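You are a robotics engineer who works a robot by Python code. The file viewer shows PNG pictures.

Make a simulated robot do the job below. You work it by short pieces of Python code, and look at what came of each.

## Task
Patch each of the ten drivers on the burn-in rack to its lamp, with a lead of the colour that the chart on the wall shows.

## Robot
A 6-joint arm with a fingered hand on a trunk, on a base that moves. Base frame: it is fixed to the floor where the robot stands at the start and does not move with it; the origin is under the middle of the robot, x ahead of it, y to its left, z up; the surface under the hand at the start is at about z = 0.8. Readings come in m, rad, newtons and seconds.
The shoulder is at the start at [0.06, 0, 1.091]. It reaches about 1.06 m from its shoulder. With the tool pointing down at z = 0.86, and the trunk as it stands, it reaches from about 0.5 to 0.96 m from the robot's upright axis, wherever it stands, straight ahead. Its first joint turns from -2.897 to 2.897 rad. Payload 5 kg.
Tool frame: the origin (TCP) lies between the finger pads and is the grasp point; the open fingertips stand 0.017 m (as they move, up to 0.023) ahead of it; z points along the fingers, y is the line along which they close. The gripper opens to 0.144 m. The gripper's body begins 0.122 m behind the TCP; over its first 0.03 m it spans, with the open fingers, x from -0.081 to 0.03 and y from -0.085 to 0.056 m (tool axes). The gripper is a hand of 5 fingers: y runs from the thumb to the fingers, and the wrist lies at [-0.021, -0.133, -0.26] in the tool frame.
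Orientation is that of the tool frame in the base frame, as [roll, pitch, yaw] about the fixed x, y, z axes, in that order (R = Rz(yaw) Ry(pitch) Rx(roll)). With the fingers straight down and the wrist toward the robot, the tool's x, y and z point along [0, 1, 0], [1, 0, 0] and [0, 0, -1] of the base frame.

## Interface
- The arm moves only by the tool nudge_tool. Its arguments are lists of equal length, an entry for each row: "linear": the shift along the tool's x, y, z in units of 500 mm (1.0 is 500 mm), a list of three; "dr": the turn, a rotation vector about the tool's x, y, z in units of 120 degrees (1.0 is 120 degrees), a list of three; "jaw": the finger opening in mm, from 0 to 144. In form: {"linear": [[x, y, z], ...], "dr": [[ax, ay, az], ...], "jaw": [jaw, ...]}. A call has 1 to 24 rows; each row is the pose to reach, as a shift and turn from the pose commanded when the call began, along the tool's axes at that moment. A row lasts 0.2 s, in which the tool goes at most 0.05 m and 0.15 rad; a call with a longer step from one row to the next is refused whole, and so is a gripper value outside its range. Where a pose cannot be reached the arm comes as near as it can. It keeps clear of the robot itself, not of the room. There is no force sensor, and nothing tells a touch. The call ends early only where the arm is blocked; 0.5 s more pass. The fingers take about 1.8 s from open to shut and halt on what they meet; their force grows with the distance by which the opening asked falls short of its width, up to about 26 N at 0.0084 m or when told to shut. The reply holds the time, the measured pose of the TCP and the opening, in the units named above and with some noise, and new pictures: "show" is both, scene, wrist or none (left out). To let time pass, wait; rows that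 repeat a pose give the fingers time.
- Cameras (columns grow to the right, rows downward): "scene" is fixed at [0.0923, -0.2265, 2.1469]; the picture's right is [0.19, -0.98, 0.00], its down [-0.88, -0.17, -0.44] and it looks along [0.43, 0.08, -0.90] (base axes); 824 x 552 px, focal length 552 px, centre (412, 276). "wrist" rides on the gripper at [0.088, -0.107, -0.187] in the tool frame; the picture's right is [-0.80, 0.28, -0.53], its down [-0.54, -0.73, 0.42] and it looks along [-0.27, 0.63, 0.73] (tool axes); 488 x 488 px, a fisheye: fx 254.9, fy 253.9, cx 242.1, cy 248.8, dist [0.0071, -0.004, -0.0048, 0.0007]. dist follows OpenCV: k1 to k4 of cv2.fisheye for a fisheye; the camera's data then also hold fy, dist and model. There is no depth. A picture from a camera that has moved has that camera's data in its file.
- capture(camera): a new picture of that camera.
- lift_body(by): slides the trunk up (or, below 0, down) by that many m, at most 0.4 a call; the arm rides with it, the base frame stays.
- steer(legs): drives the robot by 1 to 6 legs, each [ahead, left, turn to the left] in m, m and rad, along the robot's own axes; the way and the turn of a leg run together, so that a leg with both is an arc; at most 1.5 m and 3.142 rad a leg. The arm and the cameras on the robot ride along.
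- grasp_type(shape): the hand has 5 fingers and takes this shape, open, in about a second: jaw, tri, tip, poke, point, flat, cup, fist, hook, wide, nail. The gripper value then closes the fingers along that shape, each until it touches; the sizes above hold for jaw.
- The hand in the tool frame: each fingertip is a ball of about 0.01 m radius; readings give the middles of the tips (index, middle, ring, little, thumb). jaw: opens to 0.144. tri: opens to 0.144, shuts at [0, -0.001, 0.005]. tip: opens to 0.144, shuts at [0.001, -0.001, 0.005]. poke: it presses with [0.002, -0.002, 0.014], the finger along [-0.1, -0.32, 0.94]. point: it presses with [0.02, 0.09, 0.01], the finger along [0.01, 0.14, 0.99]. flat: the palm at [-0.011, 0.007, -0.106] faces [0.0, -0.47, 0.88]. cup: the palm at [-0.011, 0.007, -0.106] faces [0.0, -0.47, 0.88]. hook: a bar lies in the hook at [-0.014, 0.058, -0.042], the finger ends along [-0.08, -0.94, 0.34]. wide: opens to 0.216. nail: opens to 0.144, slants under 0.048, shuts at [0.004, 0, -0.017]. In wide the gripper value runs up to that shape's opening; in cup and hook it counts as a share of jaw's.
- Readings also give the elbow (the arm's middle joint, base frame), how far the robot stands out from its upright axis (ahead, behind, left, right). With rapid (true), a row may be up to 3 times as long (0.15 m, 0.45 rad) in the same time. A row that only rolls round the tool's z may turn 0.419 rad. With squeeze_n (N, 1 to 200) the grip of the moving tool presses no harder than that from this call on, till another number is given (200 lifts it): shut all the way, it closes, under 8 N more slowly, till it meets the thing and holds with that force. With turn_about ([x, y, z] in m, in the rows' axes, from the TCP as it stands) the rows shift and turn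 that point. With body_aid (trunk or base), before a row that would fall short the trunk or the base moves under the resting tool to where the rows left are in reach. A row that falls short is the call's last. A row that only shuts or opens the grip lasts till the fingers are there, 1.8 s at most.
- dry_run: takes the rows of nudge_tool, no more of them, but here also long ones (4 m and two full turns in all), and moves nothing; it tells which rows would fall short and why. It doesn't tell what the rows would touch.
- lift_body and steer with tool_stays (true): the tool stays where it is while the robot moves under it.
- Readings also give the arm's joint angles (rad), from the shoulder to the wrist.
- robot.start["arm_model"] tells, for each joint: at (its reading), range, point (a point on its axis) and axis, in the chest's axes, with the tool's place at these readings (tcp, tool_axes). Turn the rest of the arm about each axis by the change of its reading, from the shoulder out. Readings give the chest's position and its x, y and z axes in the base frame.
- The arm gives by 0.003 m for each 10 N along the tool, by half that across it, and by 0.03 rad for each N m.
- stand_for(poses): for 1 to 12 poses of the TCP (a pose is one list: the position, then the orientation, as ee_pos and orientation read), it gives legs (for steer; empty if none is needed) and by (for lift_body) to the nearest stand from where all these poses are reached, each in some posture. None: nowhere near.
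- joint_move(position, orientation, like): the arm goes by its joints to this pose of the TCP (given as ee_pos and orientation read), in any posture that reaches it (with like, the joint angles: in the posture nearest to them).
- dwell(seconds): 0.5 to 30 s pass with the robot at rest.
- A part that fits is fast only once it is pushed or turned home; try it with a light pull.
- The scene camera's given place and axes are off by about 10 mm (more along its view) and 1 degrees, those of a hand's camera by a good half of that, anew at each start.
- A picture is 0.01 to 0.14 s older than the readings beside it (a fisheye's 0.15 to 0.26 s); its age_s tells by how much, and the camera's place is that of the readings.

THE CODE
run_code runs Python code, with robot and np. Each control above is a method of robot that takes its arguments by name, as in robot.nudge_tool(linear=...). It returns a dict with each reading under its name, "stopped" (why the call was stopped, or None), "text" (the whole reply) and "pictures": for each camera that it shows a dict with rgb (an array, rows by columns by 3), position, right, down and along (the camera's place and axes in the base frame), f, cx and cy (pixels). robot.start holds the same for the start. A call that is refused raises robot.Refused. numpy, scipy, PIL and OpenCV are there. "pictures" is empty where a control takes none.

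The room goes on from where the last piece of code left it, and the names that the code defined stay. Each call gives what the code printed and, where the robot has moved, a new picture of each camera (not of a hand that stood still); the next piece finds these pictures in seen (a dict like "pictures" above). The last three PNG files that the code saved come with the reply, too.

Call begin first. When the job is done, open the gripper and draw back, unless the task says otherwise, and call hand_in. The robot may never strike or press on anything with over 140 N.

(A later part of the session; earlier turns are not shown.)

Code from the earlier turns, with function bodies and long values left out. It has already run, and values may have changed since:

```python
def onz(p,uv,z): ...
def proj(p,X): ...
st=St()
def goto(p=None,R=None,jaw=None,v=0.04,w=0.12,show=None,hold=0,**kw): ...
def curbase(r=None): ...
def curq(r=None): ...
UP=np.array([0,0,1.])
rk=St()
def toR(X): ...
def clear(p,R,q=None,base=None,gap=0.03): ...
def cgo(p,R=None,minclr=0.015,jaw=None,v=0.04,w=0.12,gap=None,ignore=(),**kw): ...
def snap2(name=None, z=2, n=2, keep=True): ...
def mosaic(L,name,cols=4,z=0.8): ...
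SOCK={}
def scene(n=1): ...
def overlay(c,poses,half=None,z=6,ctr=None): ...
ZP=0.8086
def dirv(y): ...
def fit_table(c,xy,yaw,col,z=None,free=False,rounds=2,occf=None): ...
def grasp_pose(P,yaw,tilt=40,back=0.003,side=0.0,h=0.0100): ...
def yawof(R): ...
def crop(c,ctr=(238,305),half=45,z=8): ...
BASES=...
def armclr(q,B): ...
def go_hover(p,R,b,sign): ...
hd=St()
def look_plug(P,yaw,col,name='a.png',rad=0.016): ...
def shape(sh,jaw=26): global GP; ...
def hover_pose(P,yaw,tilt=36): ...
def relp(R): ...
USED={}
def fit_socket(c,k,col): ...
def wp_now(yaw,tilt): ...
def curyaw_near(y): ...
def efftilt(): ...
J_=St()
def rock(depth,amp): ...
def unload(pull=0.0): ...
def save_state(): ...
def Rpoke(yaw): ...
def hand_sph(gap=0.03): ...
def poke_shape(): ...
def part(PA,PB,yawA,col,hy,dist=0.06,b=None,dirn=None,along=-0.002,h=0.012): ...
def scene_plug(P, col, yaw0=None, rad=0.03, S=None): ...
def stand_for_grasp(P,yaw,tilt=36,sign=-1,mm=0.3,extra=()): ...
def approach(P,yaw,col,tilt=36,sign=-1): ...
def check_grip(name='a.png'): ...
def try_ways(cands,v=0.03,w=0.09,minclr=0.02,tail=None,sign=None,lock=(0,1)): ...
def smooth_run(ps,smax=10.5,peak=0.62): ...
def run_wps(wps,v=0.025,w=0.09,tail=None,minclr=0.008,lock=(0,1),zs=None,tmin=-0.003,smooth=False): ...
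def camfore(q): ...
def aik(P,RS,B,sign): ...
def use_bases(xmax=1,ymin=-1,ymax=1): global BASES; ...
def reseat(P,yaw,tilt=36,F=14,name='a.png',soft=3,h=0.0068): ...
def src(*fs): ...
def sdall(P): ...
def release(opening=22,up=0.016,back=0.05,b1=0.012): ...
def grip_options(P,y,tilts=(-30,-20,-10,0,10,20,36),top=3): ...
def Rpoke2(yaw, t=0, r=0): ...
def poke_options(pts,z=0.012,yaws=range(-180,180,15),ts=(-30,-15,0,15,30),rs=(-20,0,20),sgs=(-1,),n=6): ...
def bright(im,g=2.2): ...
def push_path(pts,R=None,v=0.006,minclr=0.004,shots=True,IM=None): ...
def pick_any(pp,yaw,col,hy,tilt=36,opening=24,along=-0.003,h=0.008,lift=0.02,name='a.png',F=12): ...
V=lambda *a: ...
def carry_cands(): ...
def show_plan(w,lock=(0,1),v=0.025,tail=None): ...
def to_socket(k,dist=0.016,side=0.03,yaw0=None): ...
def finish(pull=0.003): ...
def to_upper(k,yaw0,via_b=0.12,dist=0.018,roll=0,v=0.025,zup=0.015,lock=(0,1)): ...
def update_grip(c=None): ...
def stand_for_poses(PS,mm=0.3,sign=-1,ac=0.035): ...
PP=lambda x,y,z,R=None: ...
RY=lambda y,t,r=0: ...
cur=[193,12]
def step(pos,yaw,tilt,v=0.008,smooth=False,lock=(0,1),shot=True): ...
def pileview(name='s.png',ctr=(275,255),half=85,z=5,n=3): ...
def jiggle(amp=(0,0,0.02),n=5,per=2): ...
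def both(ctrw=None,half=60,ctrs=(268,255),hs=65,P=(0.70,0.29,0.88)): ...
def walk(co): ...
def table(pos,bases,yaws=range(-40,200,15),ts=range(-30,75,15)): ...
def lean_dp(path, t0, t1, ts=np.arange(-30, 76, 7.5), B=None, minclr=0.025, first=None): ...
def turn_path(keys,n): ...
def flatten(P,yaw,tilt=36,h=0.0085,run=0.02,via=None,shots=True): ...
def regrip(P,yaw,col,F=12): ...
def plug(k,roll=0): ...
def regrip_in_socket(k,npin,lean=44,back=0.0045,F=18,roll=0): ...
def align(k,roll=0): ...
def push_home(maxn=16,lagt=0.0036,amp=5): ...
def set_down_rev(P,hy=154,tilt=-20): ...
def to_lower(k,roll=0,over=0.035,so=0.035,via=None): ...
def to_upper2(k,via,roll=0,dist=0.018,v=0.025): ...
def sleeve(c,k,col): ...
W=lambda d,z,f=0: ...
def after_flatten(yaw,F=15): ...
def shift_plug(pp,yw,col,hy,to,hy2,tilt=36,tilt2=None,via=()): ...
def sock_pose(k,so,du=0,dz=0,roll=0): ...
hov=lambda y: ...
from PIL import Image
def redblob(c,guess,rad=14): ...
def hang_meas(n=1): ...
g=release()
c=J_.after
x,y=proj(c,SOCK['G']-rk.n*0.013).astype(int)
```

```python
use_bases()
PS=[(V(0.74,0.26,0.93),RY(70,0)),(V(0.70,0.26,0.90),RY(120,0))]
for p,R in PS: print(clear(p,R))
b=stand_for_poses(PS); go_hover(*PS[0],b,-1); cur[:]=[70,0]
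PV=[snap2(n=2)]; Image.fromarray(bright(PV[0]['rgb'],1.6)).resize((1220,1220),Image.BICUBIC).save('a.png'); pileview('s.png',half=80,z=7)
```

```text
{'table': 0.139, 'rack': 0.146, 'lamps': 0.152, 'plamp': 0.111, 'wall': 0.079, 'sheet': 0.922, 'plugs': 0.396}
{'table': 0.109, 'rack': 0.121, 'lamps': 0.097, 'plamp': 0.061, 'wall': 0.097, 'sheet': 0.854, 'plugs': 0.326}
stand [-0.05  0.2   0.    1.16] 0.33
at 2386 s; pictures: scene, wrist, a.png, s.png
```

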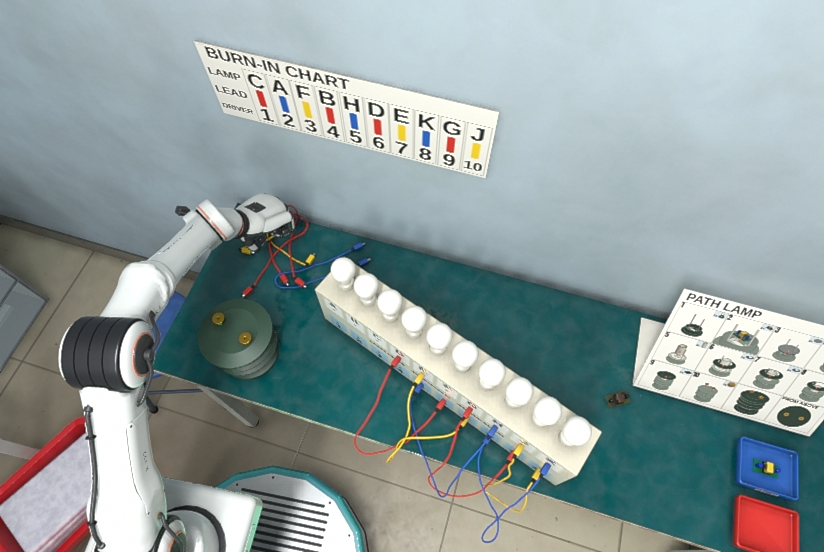

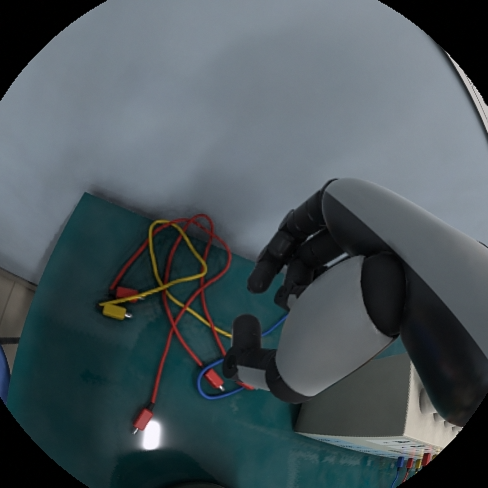

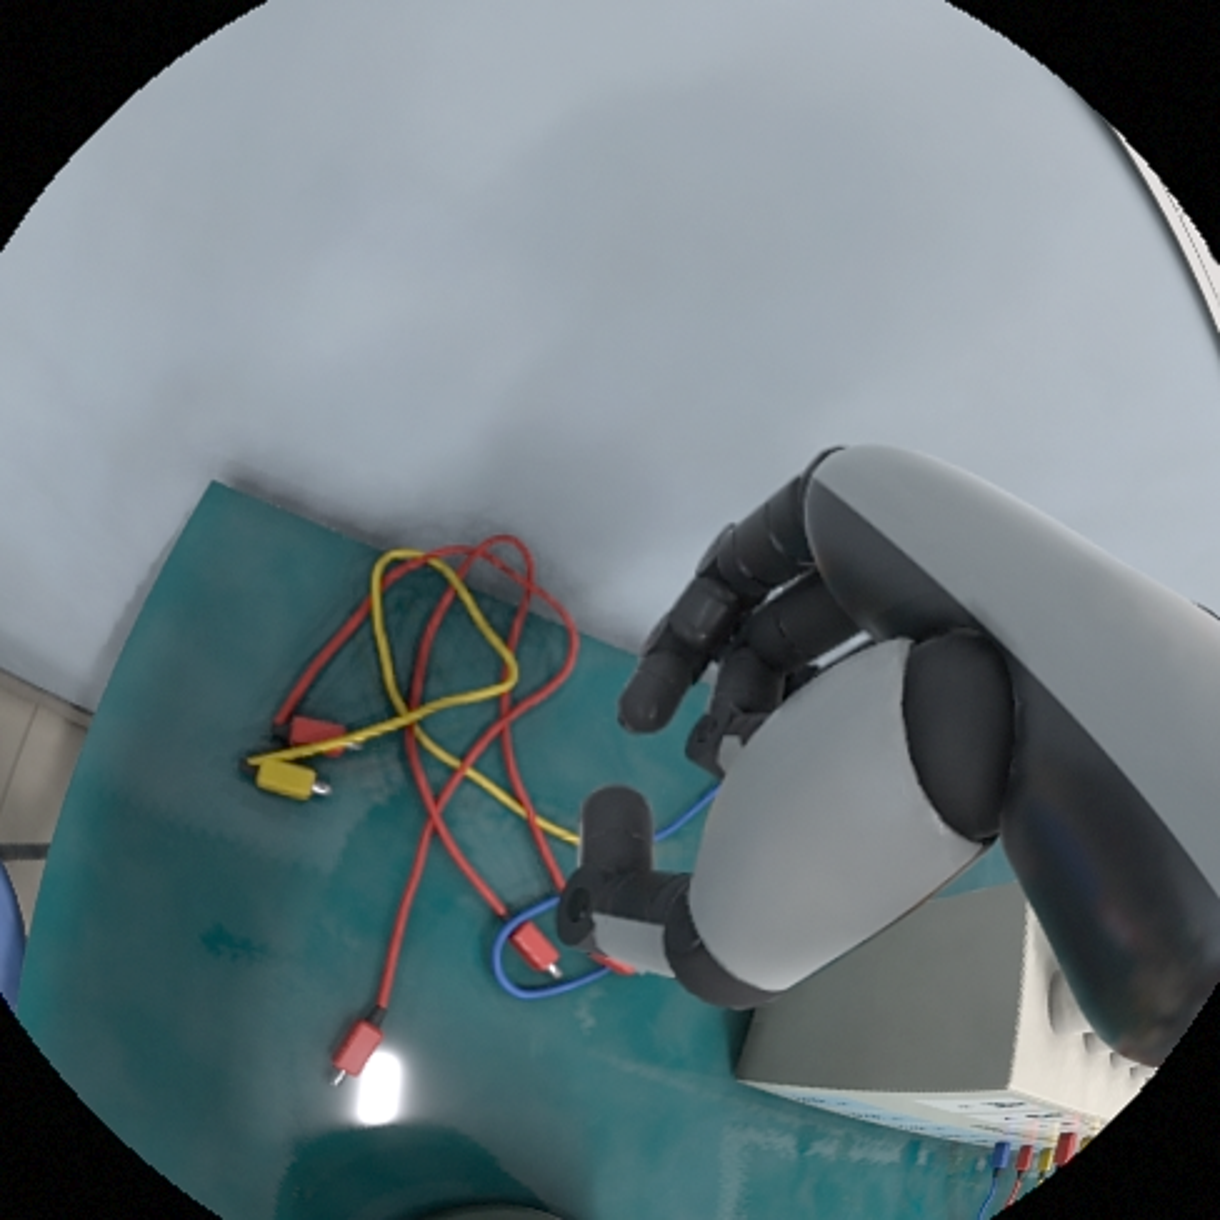

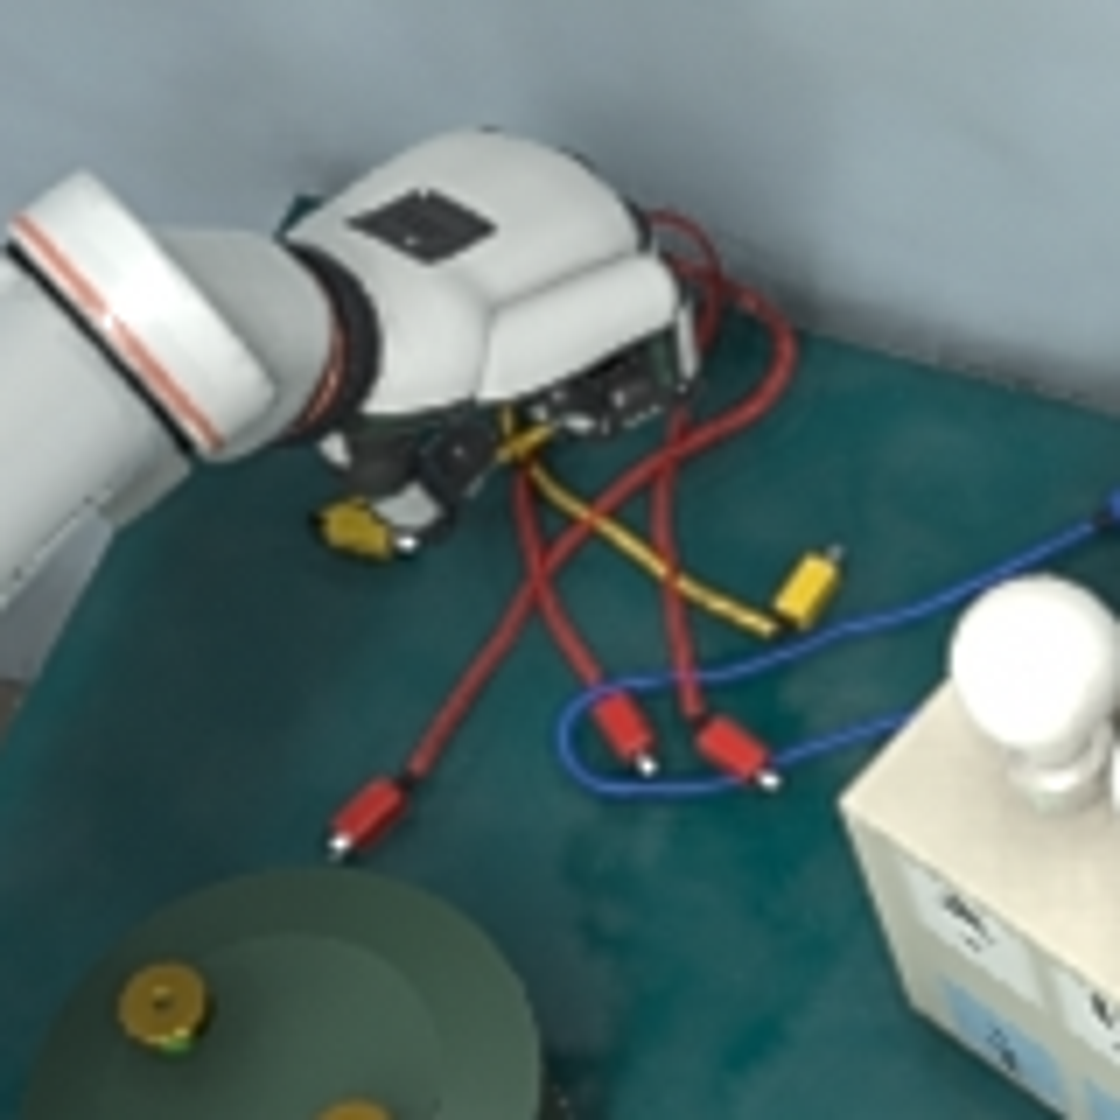

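```python
for p,y,t in [((0.77,0.20,0.885),70,0),((0.74,0.23,0.90),100,-15)]:
    print(clear(V(*p),RY(y,t)))
    step(p,y,t,v=0.02,shot=False); PV.append(snap2(n=3))
ims=[]
for c in PV:
    x,y=proj(c,V(0.82,0.28,0.83)).astype(int); ims.append(bright(crop(c,(x,y),half=75,z=5),2.0))
mosaic(ims,'a.png',cols=3,z=0.9)
```

```text
{'table': 0.094, 'rack': 0.097, 'lamps': 0.108, 'plamp': 0.122, 'wall': 0.043, 'sheet': 0.865, 'plugs': 0.351}
plan ((0.55, 0.2), []) 5 {'wall': 0.043}
{'table': 0.107, 'rack': 0.148, 'lamps': 0.145, 'plamp': 0.09, 'wall': 0.074, 'sheet': 0.928, 'plugs': 0.387}
plan ((1.29, 0.3), [(0, [-0.05, 0.05, 0.0, 1.16])]) 9 {'wall': 0.046}
  tool moved by [ 0.0007 -0.     -0.0018] base [-0.0501  0.0502 -0.0001  1.1567]
at 2397 s; pictures: scene, wrist
```

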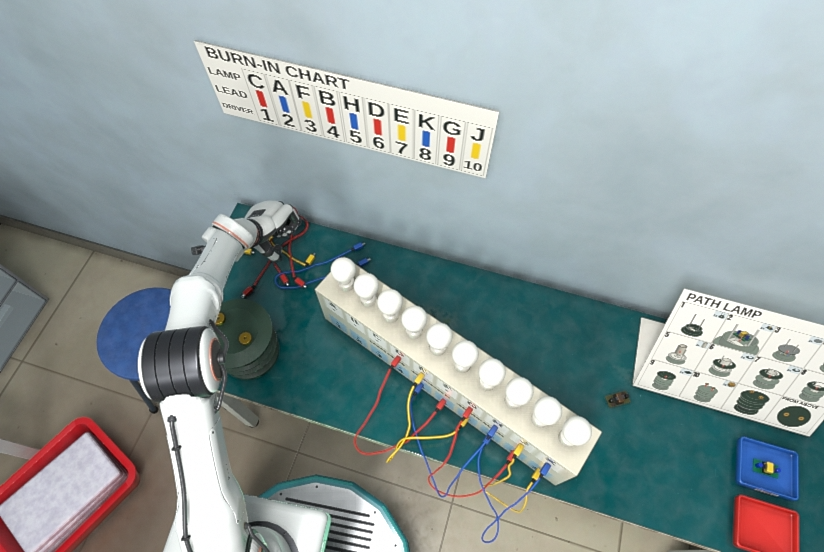

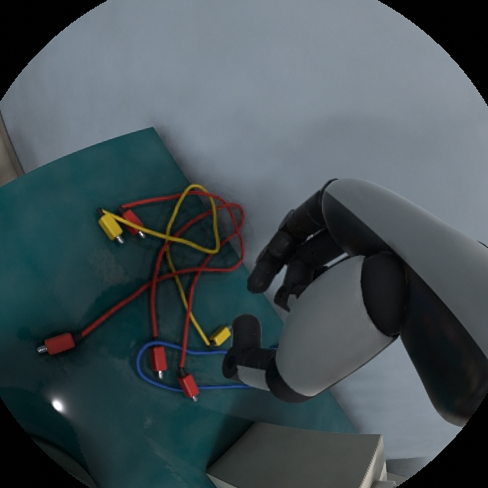

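```python
c=PV[-1]; Image.fromarray(bright(crop(c,(190,240),half=70,z=9),2.2)).save('b.png')
c=PV[-2]; x,y=proj(c,V(0.83,0.27,0.83)).astype(int); Image.fromarray(bright(crop(c,(x,y),half=70,z=9),2.2)).save('c.png')
```

```text
at 2397 s; pictures: b.png, c.png
```

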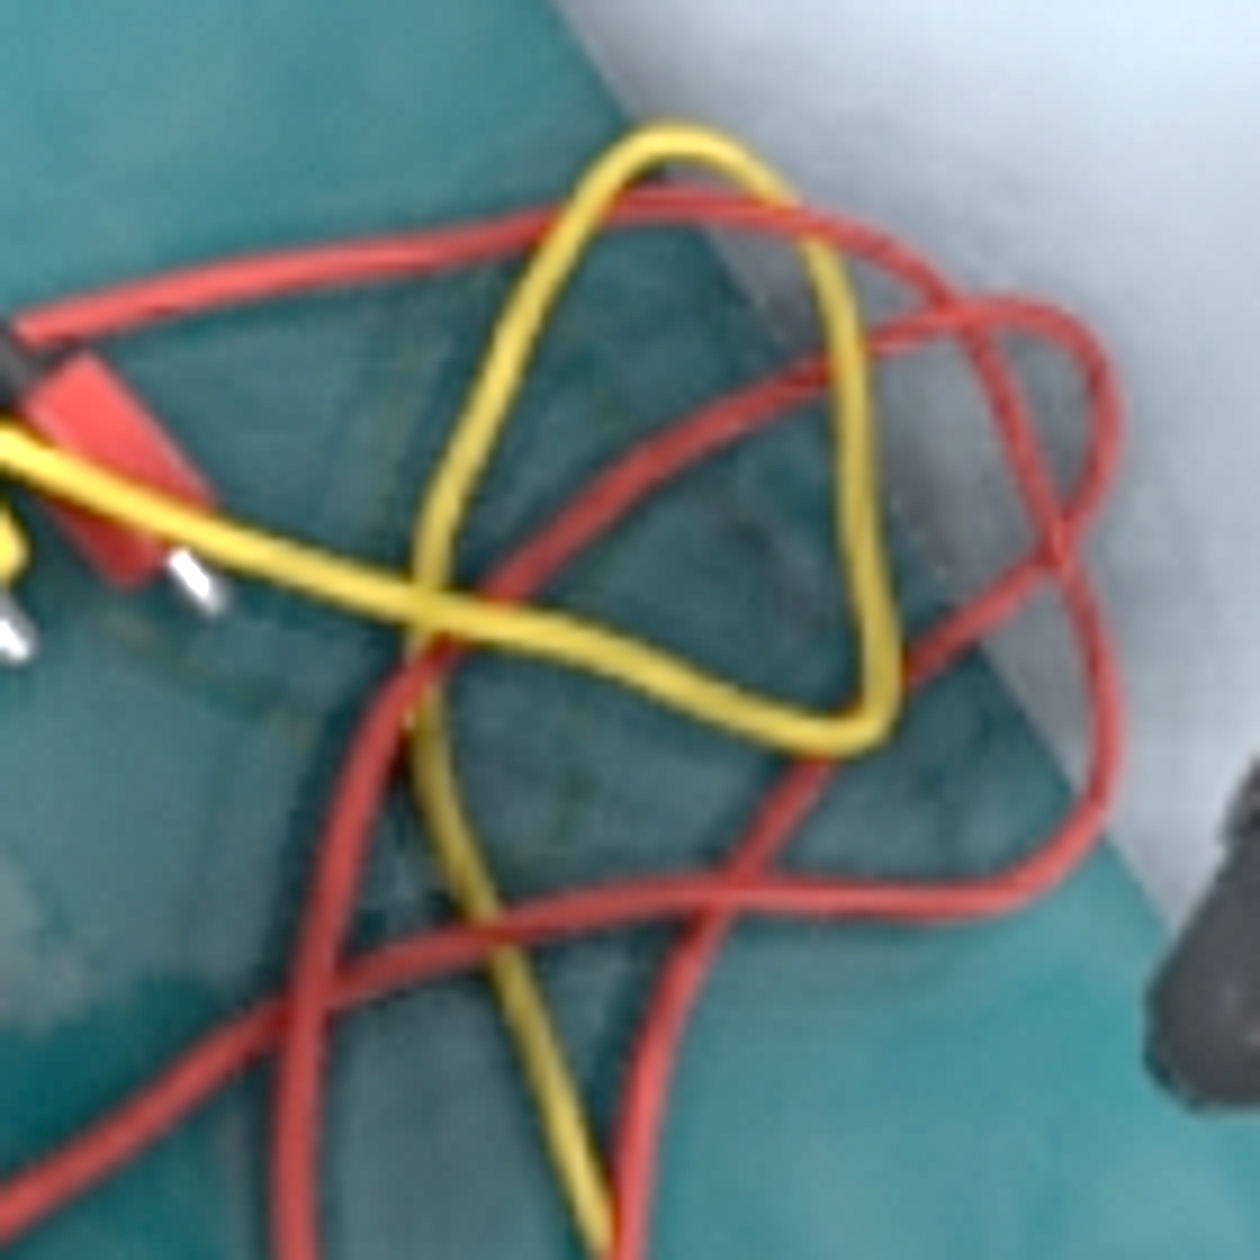

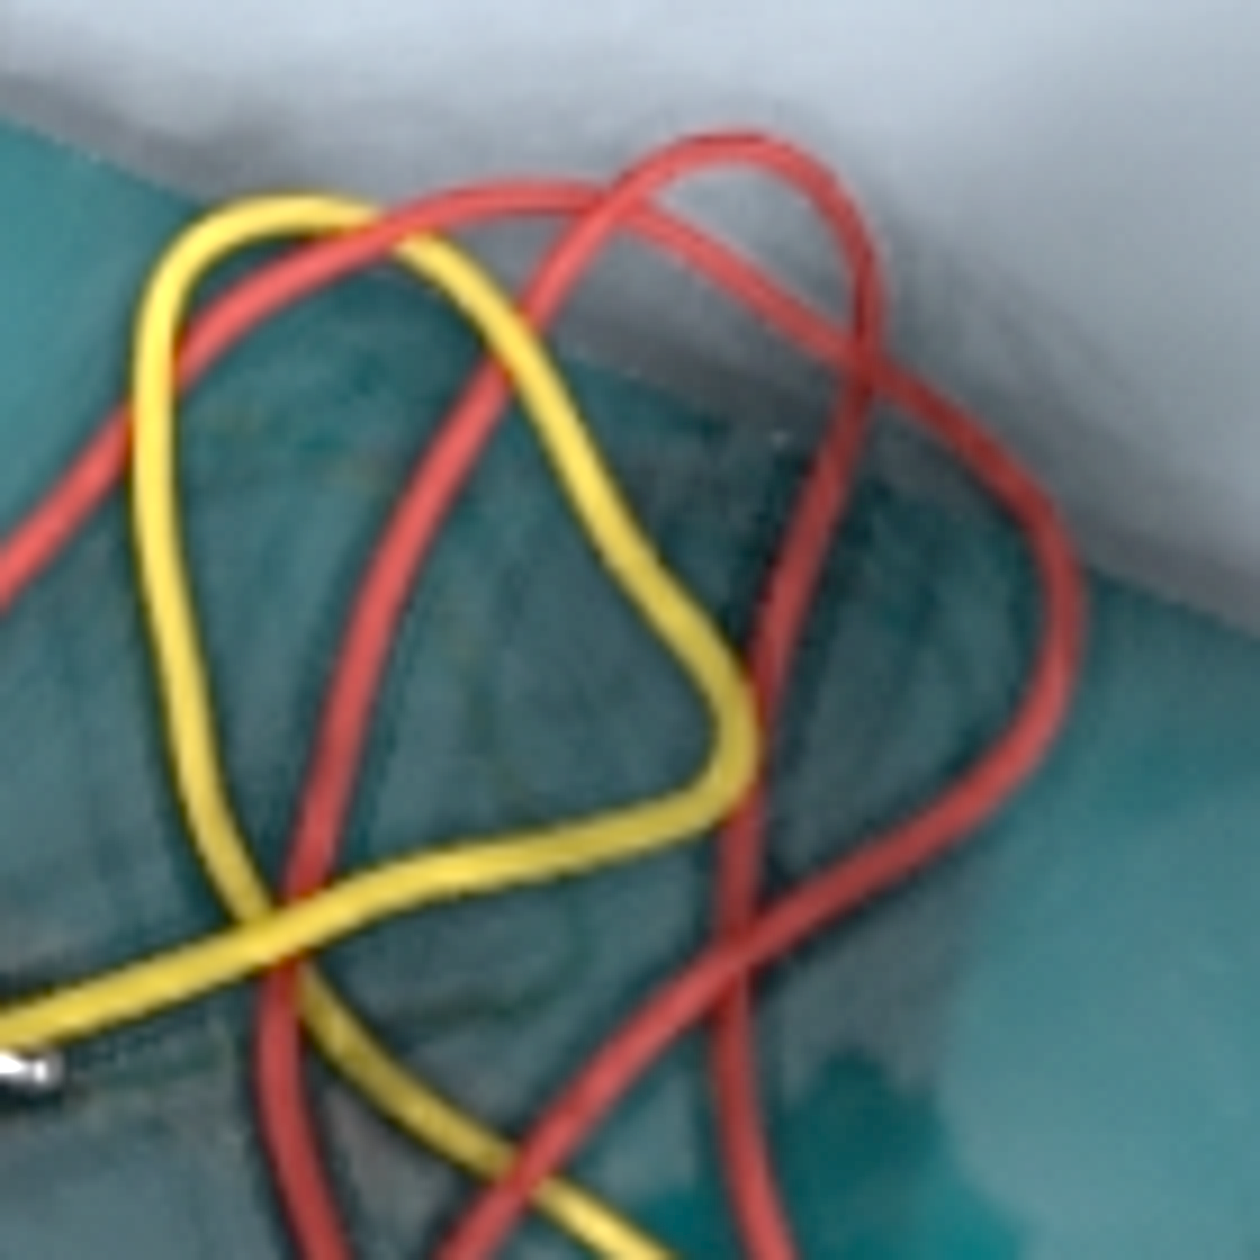

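```python
c=PV[-1]; P0=onz(c,np.array([59,344]),ZP) if True else None; P0=np.array(P0).reshape(-1)[:3]; print(P0)
pp,RR,e=fit_table(c,P0,np.radians(155),'r'); yw=yawof(RR); print(pp,np.degrees(yw),e)
Image.fromarray(overlay(c,[(pp,RR)],half=40,z=6)).save('a.png')
for x in grip_options(pp,np.degrees(yw))[:16]: print(x)
```

```text
[0.6299 0.3143 0.8086]
[0.6303 0.3149 0.8086] 150.58922358578292 0.8371279955982665
(np.float64(0.041), 0, 36, 15, 1, 0.056, -0.0, np.float64(0.28), [0.0, 0.1, 0.0, 1.16], 7)
(np.float64(0.041), 0, 36, 15, -1, 0.056, -0.0, np.float64(0.28), [0.0, 0.1, 0.0, 1.16], 7)
(np.float64(0.036), 1, -30, 0, 1, 0.024, 0.004, np.float64(0.39), [0.0, 0.25, 0.0, 1.09], 4)
(np.float64(0.036), 1, -30, 0, -1, 0.024, 0.004, np.float64(0.39), [0.0, 0.25, 0.0, 1.09], 4)
(0.033, 1, -30, 15, 1, 0.026, 0.004, np.float64(0.54), [0.0, 0.25, 0.0, 1.09], 11)
(np.float64(0.028), 1, -30, 15, -1, 0.026, 0.004, np.float64(0.32), [0.0, 0.25, 0.0, 1.0], 9)
(0.027, 1, -20, 0, 1, 0.012, 0.004, np.float64(0.67), [0.0, 0.25, 0.0, 1.09], 23)
(0.024, 1, -20, 15, 1, 0.016, 0.004, np.float64(0.75), [0.0, 0.25, 0.0, 1.09], 31)
(np.float64(0.024), 1, -20, 0, -1, 0.012, 0.004, np.float64(0.41), [0.0, 0.2, 0.0, 1.0], 20)
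(np.float64(0.024), 0, 36, 0, 1, 0.015, -0.0, np.float64(0.29), [-0.02, 0.29, 0.0, 1.18], 2)
(np.float64(0.024), 0, 36, 0, -1, 0.015, -0.0, np.float64(0.29), [-0.02, 0.29, 0.0, 1.18], 2)
(np.float64(0.021), 1, -30, -15, 1, 0.02, 0.004, np.float64(0.28), [0.0, 0.25, 0.0, 1.09], 4)
(np.float64(0.021), 1, -30, -15, -1, 0.02, 0.004, np.float64(0.28), [0.0, 0.25, 0.0, 1.09], 4)
(0.02, 1, -20, -15, 1, 0.013, 0.004, np.float64(0.59), [0.0, 0.25, 0.0, 1.09], 14)
(np.float64(0.02), 1, -20, -15, -1, 0.013, 0.004, np.float64(0.48), [0.0, 0.2, 0.0, 1.09], 14)
(0.02, 0, 20, 15, 1, 0.013, 0.004, np.float64(0.63), [0.0, -0.05, 0.0, 1.16], 71)
at 2397 s; pictures: a.png
```

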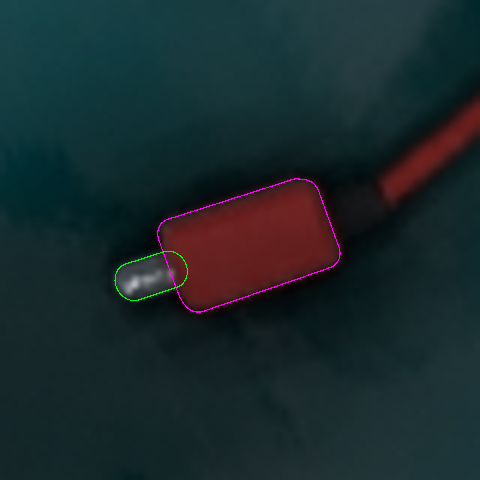

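```python
R1=(pp.copy(),yw)
for hy in (156,159,162,165):
    p,R=grasp_pose(pp,np.radians(hy),36,0.0045,0,0.008); cl=clear(p,R,gap=0.024); q,m=aik(p,R,BASES,-1); m[armclr(q,BASES)<0.03]=-1; print(hy,{a:b for a,b in cl.items() if b<0.08},m.max().round(2),BASES[m.argmax()])
keys=[(0.66,0.305,0.90,160),(0.68,0.29,1.0,130),(0.68,0.27,1.08,90),(0.68,0.25,1.13,40),(0.68,0.24,1.2,5),(0.68,0.24,1.35,0)]
mm,b,wp=lean_dp(turn_path(keys,16),30,58,ts=np.arange(-24.5,76,7.5))
keys=[(0.66,0.305,0.90,160),(0.68,0.29,1.0,150),(0.69,0.27,1.15,145),(0.69,0.25,1.35,140)]
mm,b2,wp2=lean_dp(turn_path(keys,10),30,-17,ts=np.arange(-24.5,76,7.5))
```

```text
156 {'table': -0.002, 'rack': 0.03, 'lamps': 0.058, 'plamp': 0.047, 'wall': 0.079} 0.28 [0.   0.25 0.   1.16]
159 {'table': -0.002, 'rack': 0.039, 'lamps': 0.069, 'plamp': 0.052, 'wall': 0.07} 0.29 [0.   0.2  0.   1.16]
162 {'table': -0.002, 'rack': 0.049, 'plamp': 0.057, 'wall': 0.061} 0.29 [0.   0.15 0.   1.16]
165 {'table': -0.002, 'rack': 0.059, 'plamp': 0.06, 'wall': 0.053} 0.24 [0.   0.15 0.   1.16]
lean_dp margin 0.39 base [-0.05  0.05 -0.    1.16] [28.  35.5 43.  43.  50.5 58.  65.5 73.  73.  73.  65.5 58.  58.  58.  58.  58. ]
lean_dp margin 0.30 base [-0.05  0.1   0.    1.16] [ 28.   20.5  13.    5.5  -2.   -9.5  -9.5  -9.5  -9.5 -17. ]
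at 2397 s; pictures: none, as the robot has not moved
```

```python
hy=158; shape('nail',26) if st.shape!='nail' else goto(jaw=25,hold=1)
p,R=hover_pose(pp,np.radians(hy)); pg_,_=grasp_pose(pp,np.radians(hy),36,0.0045,0,0.008)
b=stand_for_poses([(p,R),(pg_,R),(pg_+UP*0.1,R)],mm=0.3)
go_hover(p+UP*0.05,R,b,-1); cgo(p+UP*0.005,R,minclr=0.01,ignore=('table',)); cur[:]=[hy,36]
pp,yw,e=look_plug(pp,yw,'r')
```

```text
stand [-0.02   0.285  0.     1.175] -0.08
Traceback (most recent call last):
  File "code246", line 3, in <module>
    b=stand_for_poses([(p,R),(pg_,R),(pg_+UP*0.1,R)],mm=0.3)
  File "code142", line 5, in stand_for_poses
    cost=np.linalg.norm(B[:,:2]-B[0,:2],axis=1)+0.2*(np.abs(B[:,3]-B[0,3])>0.02)+3*np.clip(mm-m,0,None)+100*(m<0.08); k=cost.argmin(); print('stand',B[k],m[k].round(2)); assert m[k]>0.08
                                                                                                                                                                                 ^^^^^^^^^
AssertionError
at 2398 s; pictures: scene, wrist
```

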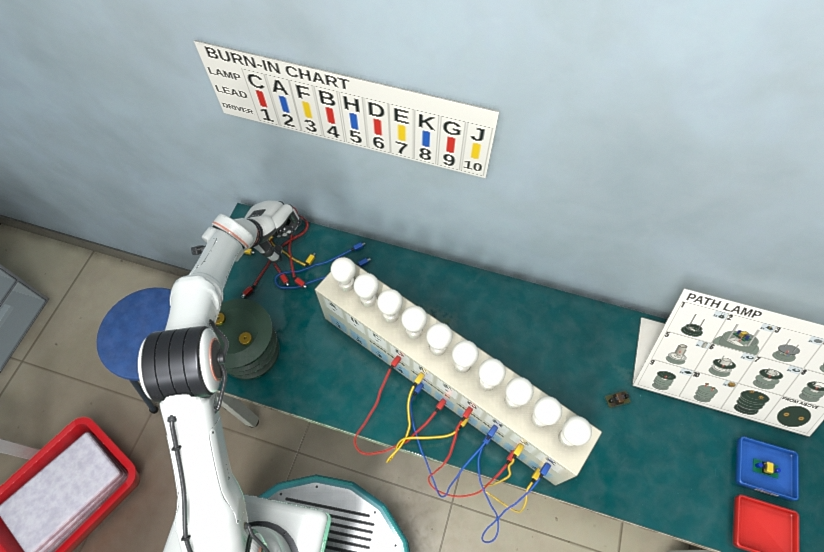

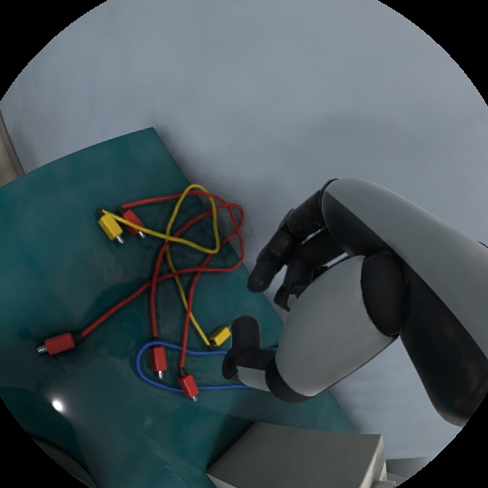

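```python
for t in (28,32,36):
  for hy in (151,156,161):
    pg_,R=grasp_pose(pp,np.radians(hy),t,0.0045,0,0.008); d=dirv(np.radians(hy))
    PS=[pg_,pg_+UP*0.035-d*0.015,pg_+UP*0.08+d*0.01]; ms=[]
    for p in PS:
        q,m=aik(p,R,BASES,-1); m[armclr(q,BASES)<0.035]=-1; ms.append(m)
    m=np.min(ms,0); k=m.argmax(); cl=clear(pg_,R,gap=0.024)
    print(t,hy,np.round([x[k] for x in ms],2),BASES[k],{a:b for a,b in cl.items() if b<0.06})
```

```text
28 151 [0.51 0.46 0.47] [0.   0.25 0.   1.16] {'table': 0.002, 'rack': 0.023, 'lamps': 0.036, 'plamp': 0.017}
28 156 [0.46 0.4  0.41] [0.   0.25 0.   1.16] {'table': 0.002, 'rack': 0.034, 'lamps': 0.05, 'plamp': 0.024}
28 161 [0.45 0.38 0.4 ] [0.   0.2  0.   1.16] {'table': 0.002, 'rack': 0.047, 'plamp': 0.032}
32 151 [-1. -1. -1.] [-0.6 -0.1  0.   1. ] {'table': 0.002, 'rack': 0.019, 'lamps': 0.038, 'plamp': 0.027}
32 156 [0.29 0.21 0.26] [-0.02   0.285  0.     1.175] {'table': 0.002, 'rack': 0.032, 'lamps': 0.053, 'plamp': 0.035}
32 161 [0.36 0.29 0.31] [0.   0.2  0.   1.16] {'table': 0.002, 'rack': 0.045, 'plamp': 0.044}
36 151 [-1. -1. -1.] [-0.6 -0.1  0.   1. ] {'table': -0.002, 'rack': 0.016, 'lamps': 0.04, 'plamp': 0.038}
36 156 [-1. -1. -1.] [-0.6 -0.1  0.   1. ] {'table': -0.002, 'rack': 0.03, 'lamps': 0.058, 'plamp': 0.047}
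36 161 [0.26 0.18 0.22] [0.   0.2  0.   1.16] {'table': -0.002, 'rack': 0.045, 'plamp': 0.056}
at 2398 s; pictures: none, as the robot has not moved
```

```python
hy=161; t=34; pg_,R=grasp_pose(pp,np.radians(hy),t,0.0045,0,0.008); d=dirv(np.radians(hy))
go_hover(pg_+UP*0.10+d*0.015,R,V(0,0.2,0,1.16),-1); cgo(pg_+UP*0.04-d*0.012,R,minclr=0.01,ignore=('table',),v=0.015); cur[:]=[hy,t]
pp,yw,e=look_plug(pp,yw,'r'); print(clear(st.p,st.R,curq(),curbase()))
```

```text
plug [0.6299 0.3127 0.8086] yaw 150.4 fit 0.90 moved [-0.0004 -0.0022]
{'table': 0.041, 'rack': 0.061, 'lamps': 0.051, 'plamp': 0.066, 'wall': 0.059, 'sheet': 0.824, 'plugs': 0.305}
at 2417 s; pictures: scene, wrist, a.png
```

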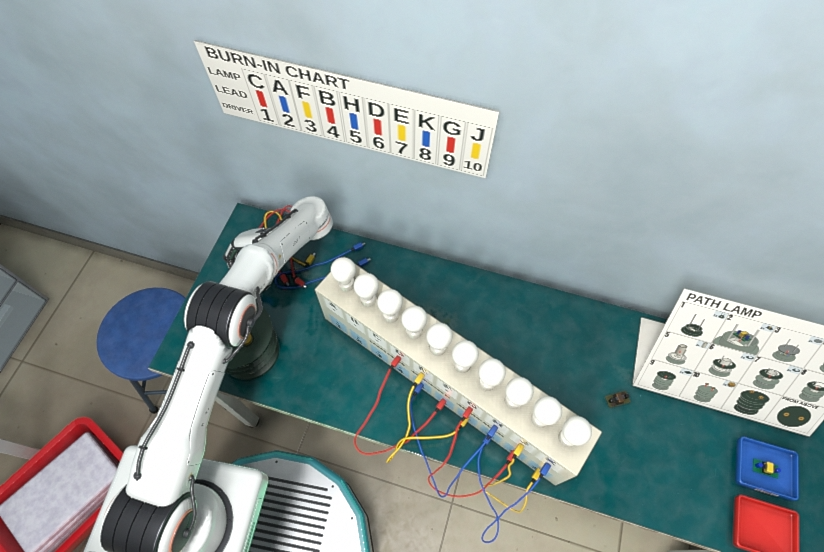

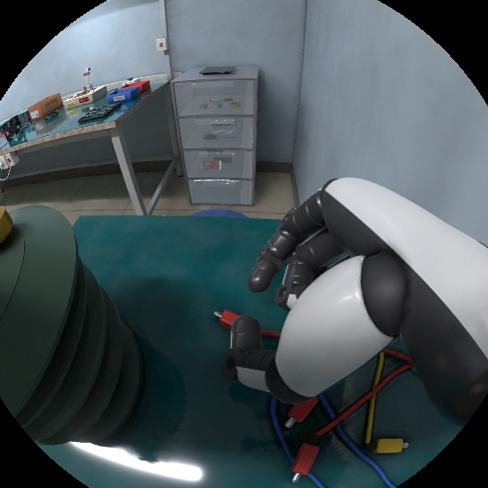

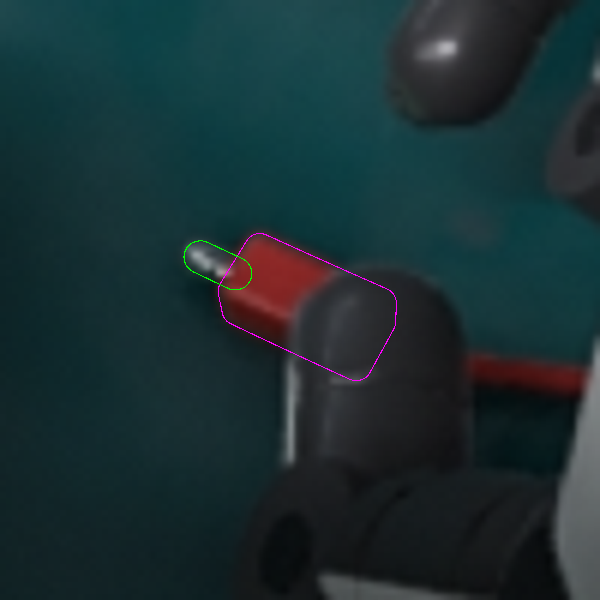

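```python
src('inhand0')
pick_any((pp+R1[0])/2,yw,'r',160,tilt=34,opening=25,along=-0.004,h=0.008,F=16); cur[:]=[160,34]
print(relp(hd.R),efftilt(),hd.R.T@(st.last['fingertips'][0]-hd.p),hd.R.T@(st.last['fingertips'][4]-hd.p))
```

```text
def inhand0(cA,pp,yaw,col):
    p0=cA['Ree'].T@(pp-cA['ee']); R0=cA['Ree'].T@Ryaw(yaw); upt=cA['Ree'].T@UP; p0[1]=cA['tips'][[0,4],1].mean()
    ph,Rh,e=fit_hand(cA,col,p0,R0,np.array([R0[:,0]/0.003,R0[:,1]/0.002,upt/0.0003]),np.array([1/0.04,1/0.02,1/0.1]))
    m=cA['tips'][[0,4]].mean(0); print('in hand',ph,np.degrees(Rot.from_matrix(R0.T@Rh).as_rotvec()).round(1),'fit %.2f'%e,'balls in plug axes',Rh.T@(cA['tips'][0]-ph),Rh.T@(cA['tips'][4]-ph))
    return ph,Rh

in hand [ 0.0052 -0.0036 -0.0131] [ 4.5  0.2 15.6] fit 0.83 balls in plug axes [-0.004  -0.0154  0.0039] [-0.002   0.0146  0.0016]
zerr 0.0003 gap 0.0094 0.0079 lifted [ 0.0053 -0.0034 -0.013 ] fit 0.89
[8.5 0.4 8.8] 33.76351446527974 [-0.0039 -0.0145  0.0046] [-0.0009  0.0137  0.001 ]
at 2425 s; pictures: scene, wrist, a.png
```

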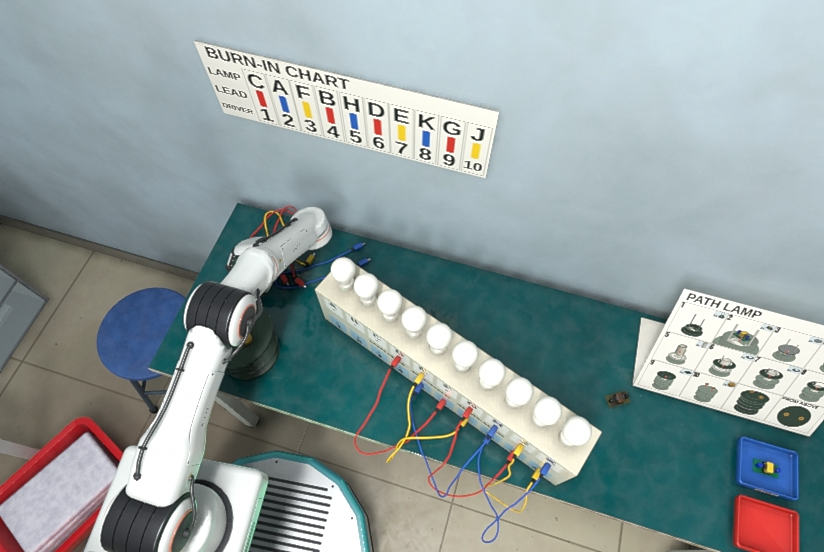

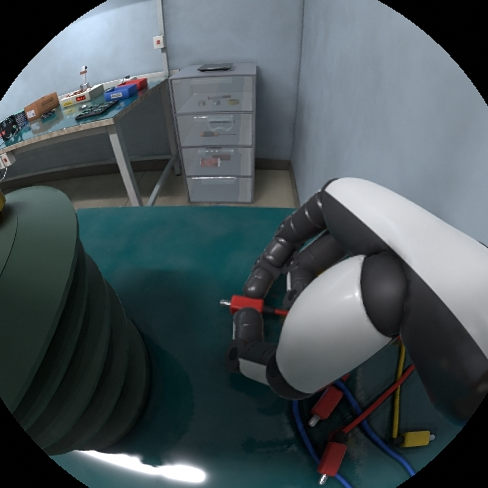

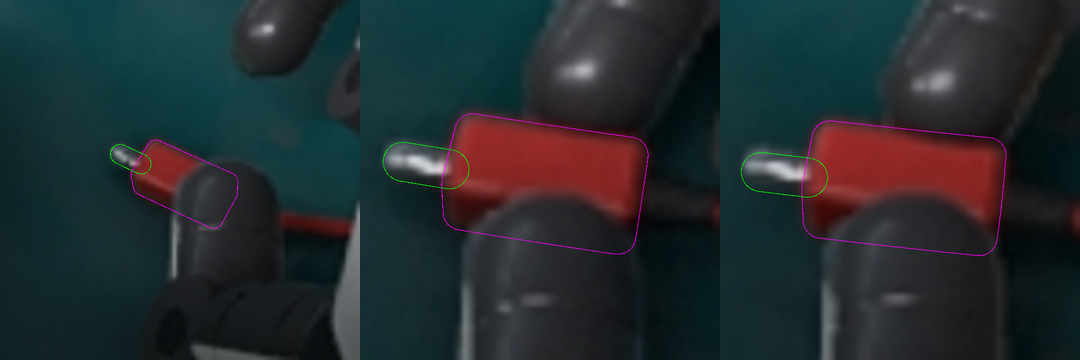

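```python
keys=[(0.66,0.305,0.85,160),(0.69,0.30,0.93,150),(0.70,0.28,1.0,120),(0.70,0.27,1.05,80),(0.70,0.25,1.08,35),(0.70,0.24,1.10,5)]
mm,b,wp=lean_dp(turn_path(keys,16),35,58,ts=np.arange(-24.5,76,7.5))
pl=show_plan([wp_now(*cur)]+wp[1:])
run_wps([wp_now(*cur)]+wp[1:],v=0.012); cur[:]=[wp[-1][1],wp[-1][2]]
c=snap2(n=1); print(c['gap']); pileview('s.png',half=80,z=6)
```

```text
lean_dp margin 0.30 base [0.   0.15 0.   1.16] [35.5 28.  28.  28.  35.5 43.  43.  50.5 58.  58.  58.  58.  65.5 58.  58.  58. ]
49 ((0.69, 0.2), []) {'table': 0.043, 'rack': 0.057, 'lamps': 0.026, 'plamp': 0.058}
plan ((0.73, 0.2), []) 55 {'table': 0.032, 'rack': 0.051, 'lamps': 0.026, 'plamp': 0.057}
0.0075
at 2439 s; pictures: scene, wrist, s.png
```

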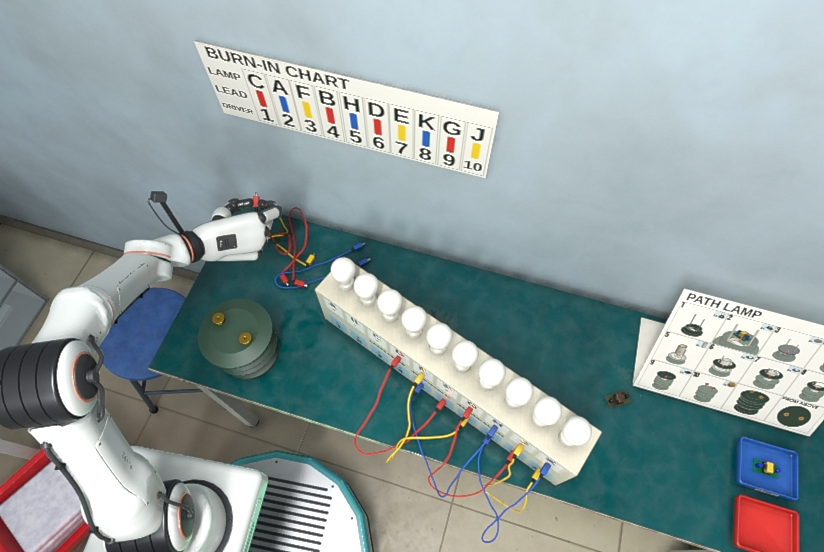

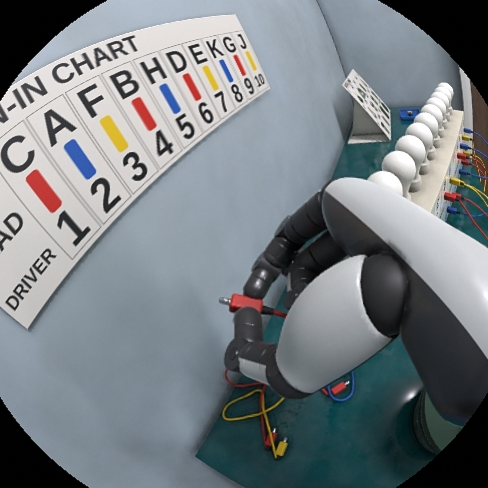

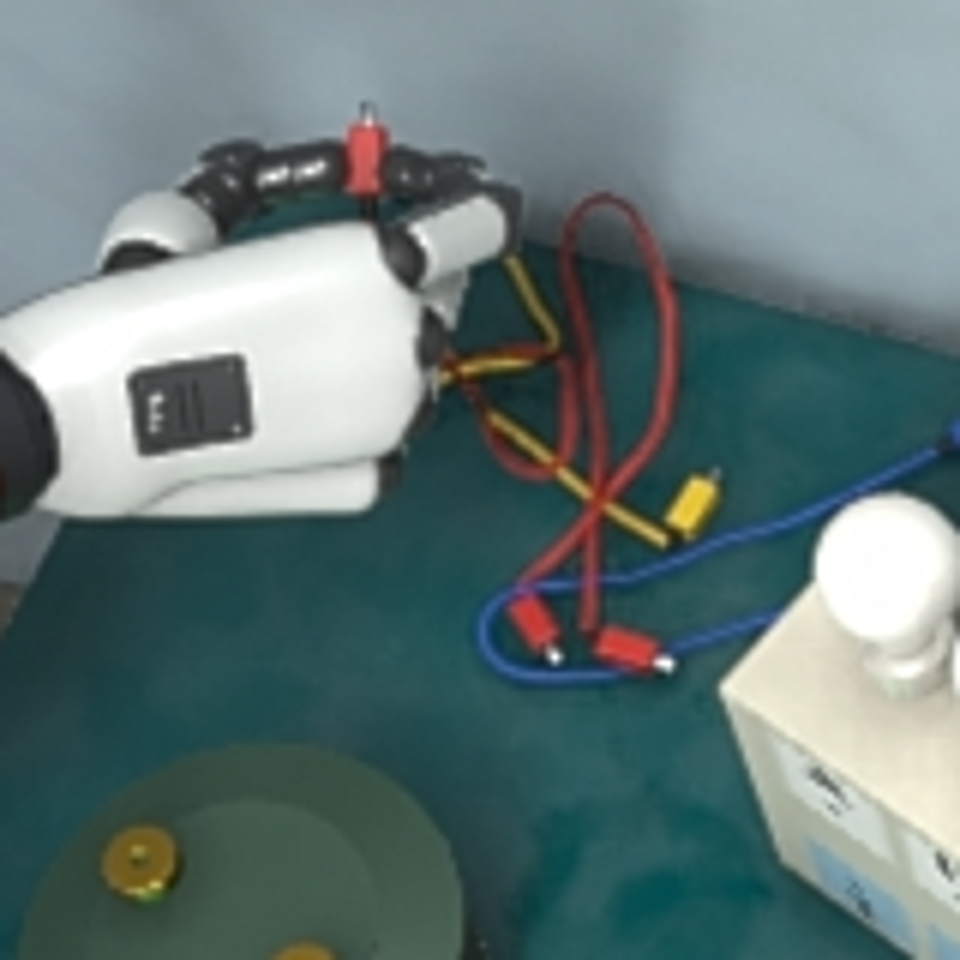

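```python
def look2():
    c=snap2(n=1); x,y=proj(c,V(0.79,0.29,0.87)).astype(int); S=scene(2)
    f=lambda im:np.array(Image.fromarray(bright(im,1.7)).resize((560,560),Image.LANCZOS))
    return [f(crop(c,(x,min(y,430)),half=60,z=6)),f(crop(S,(280,245),half=65,z=6))]
L=[]
for z in (1.17,1.24):
    step((0.78,0.27,z),5,58,v=0.008,shot=False); L+=look2()
mosaic(L,'a.png',cols=2,z=1)
```

```text
plan ((0.0, 0.3), []) 11 {}
plan ((0.0, 0.3), []) 9 {}
at 2446 s; pictures: scene, wrist, a.png
```

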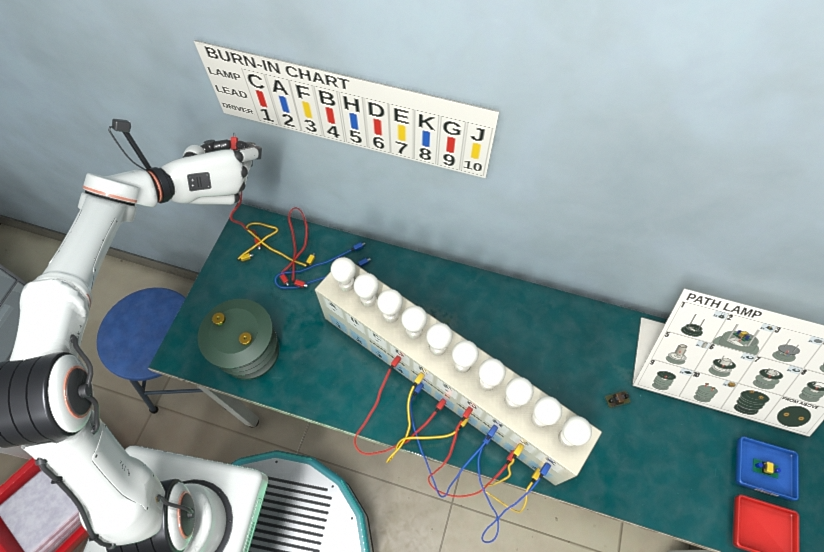

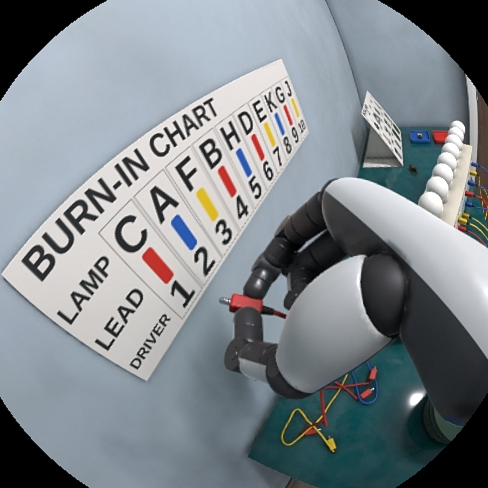

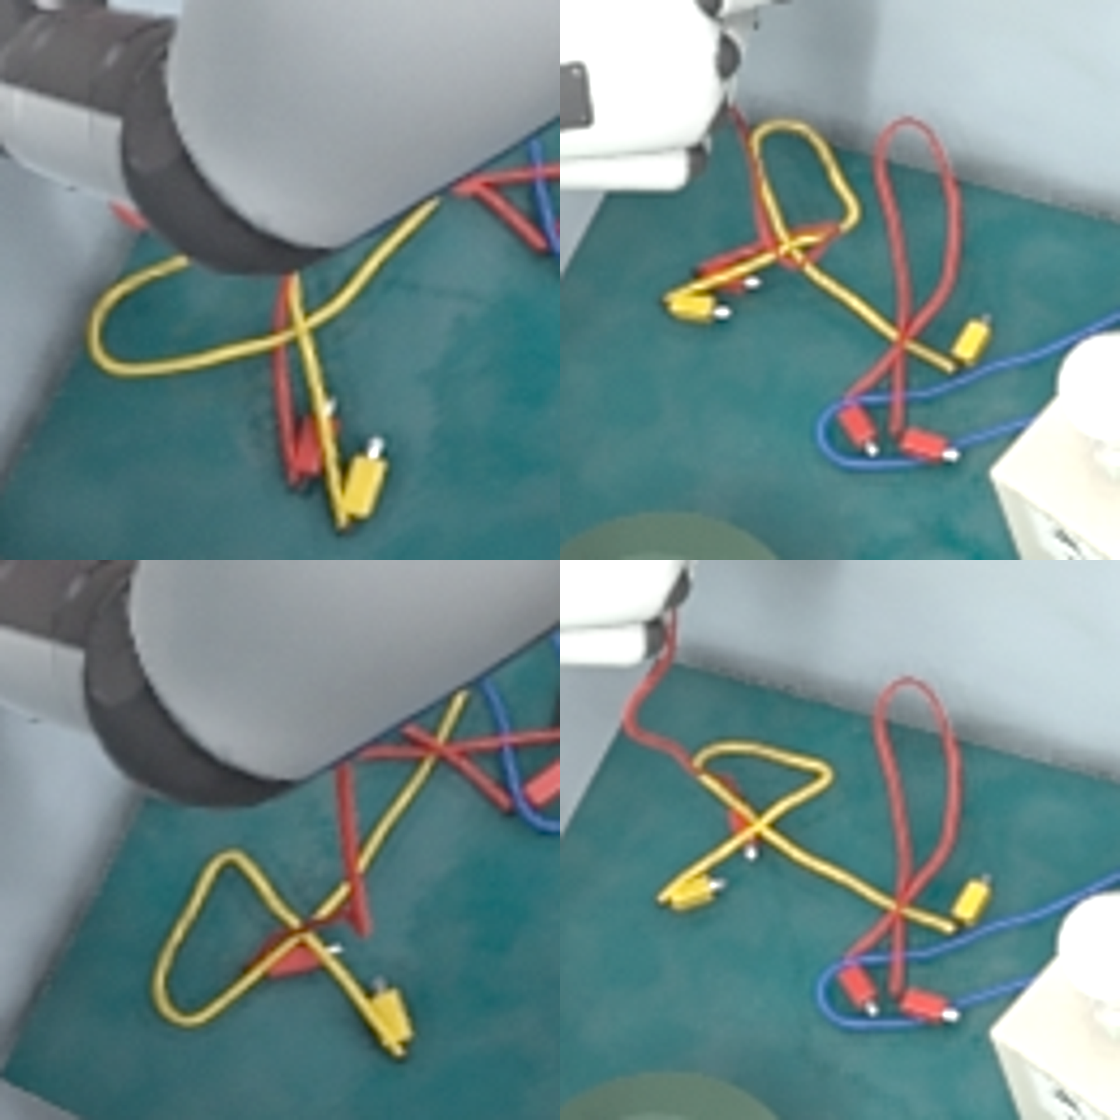

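```python
L=[]
for z in (1.30,1.36):
    step((0.80,0.29,z),5,58,v=0.006,shot=False); L+=look2()
mosaic(L,'a.png',cols=2,z=1)
```

```text
plan ((0.0, 0.3), []) 12 {}
plan ((0.0, 0.3), []) 11 {}
at 2455 s; pictures: scene, wrist, a.png
```

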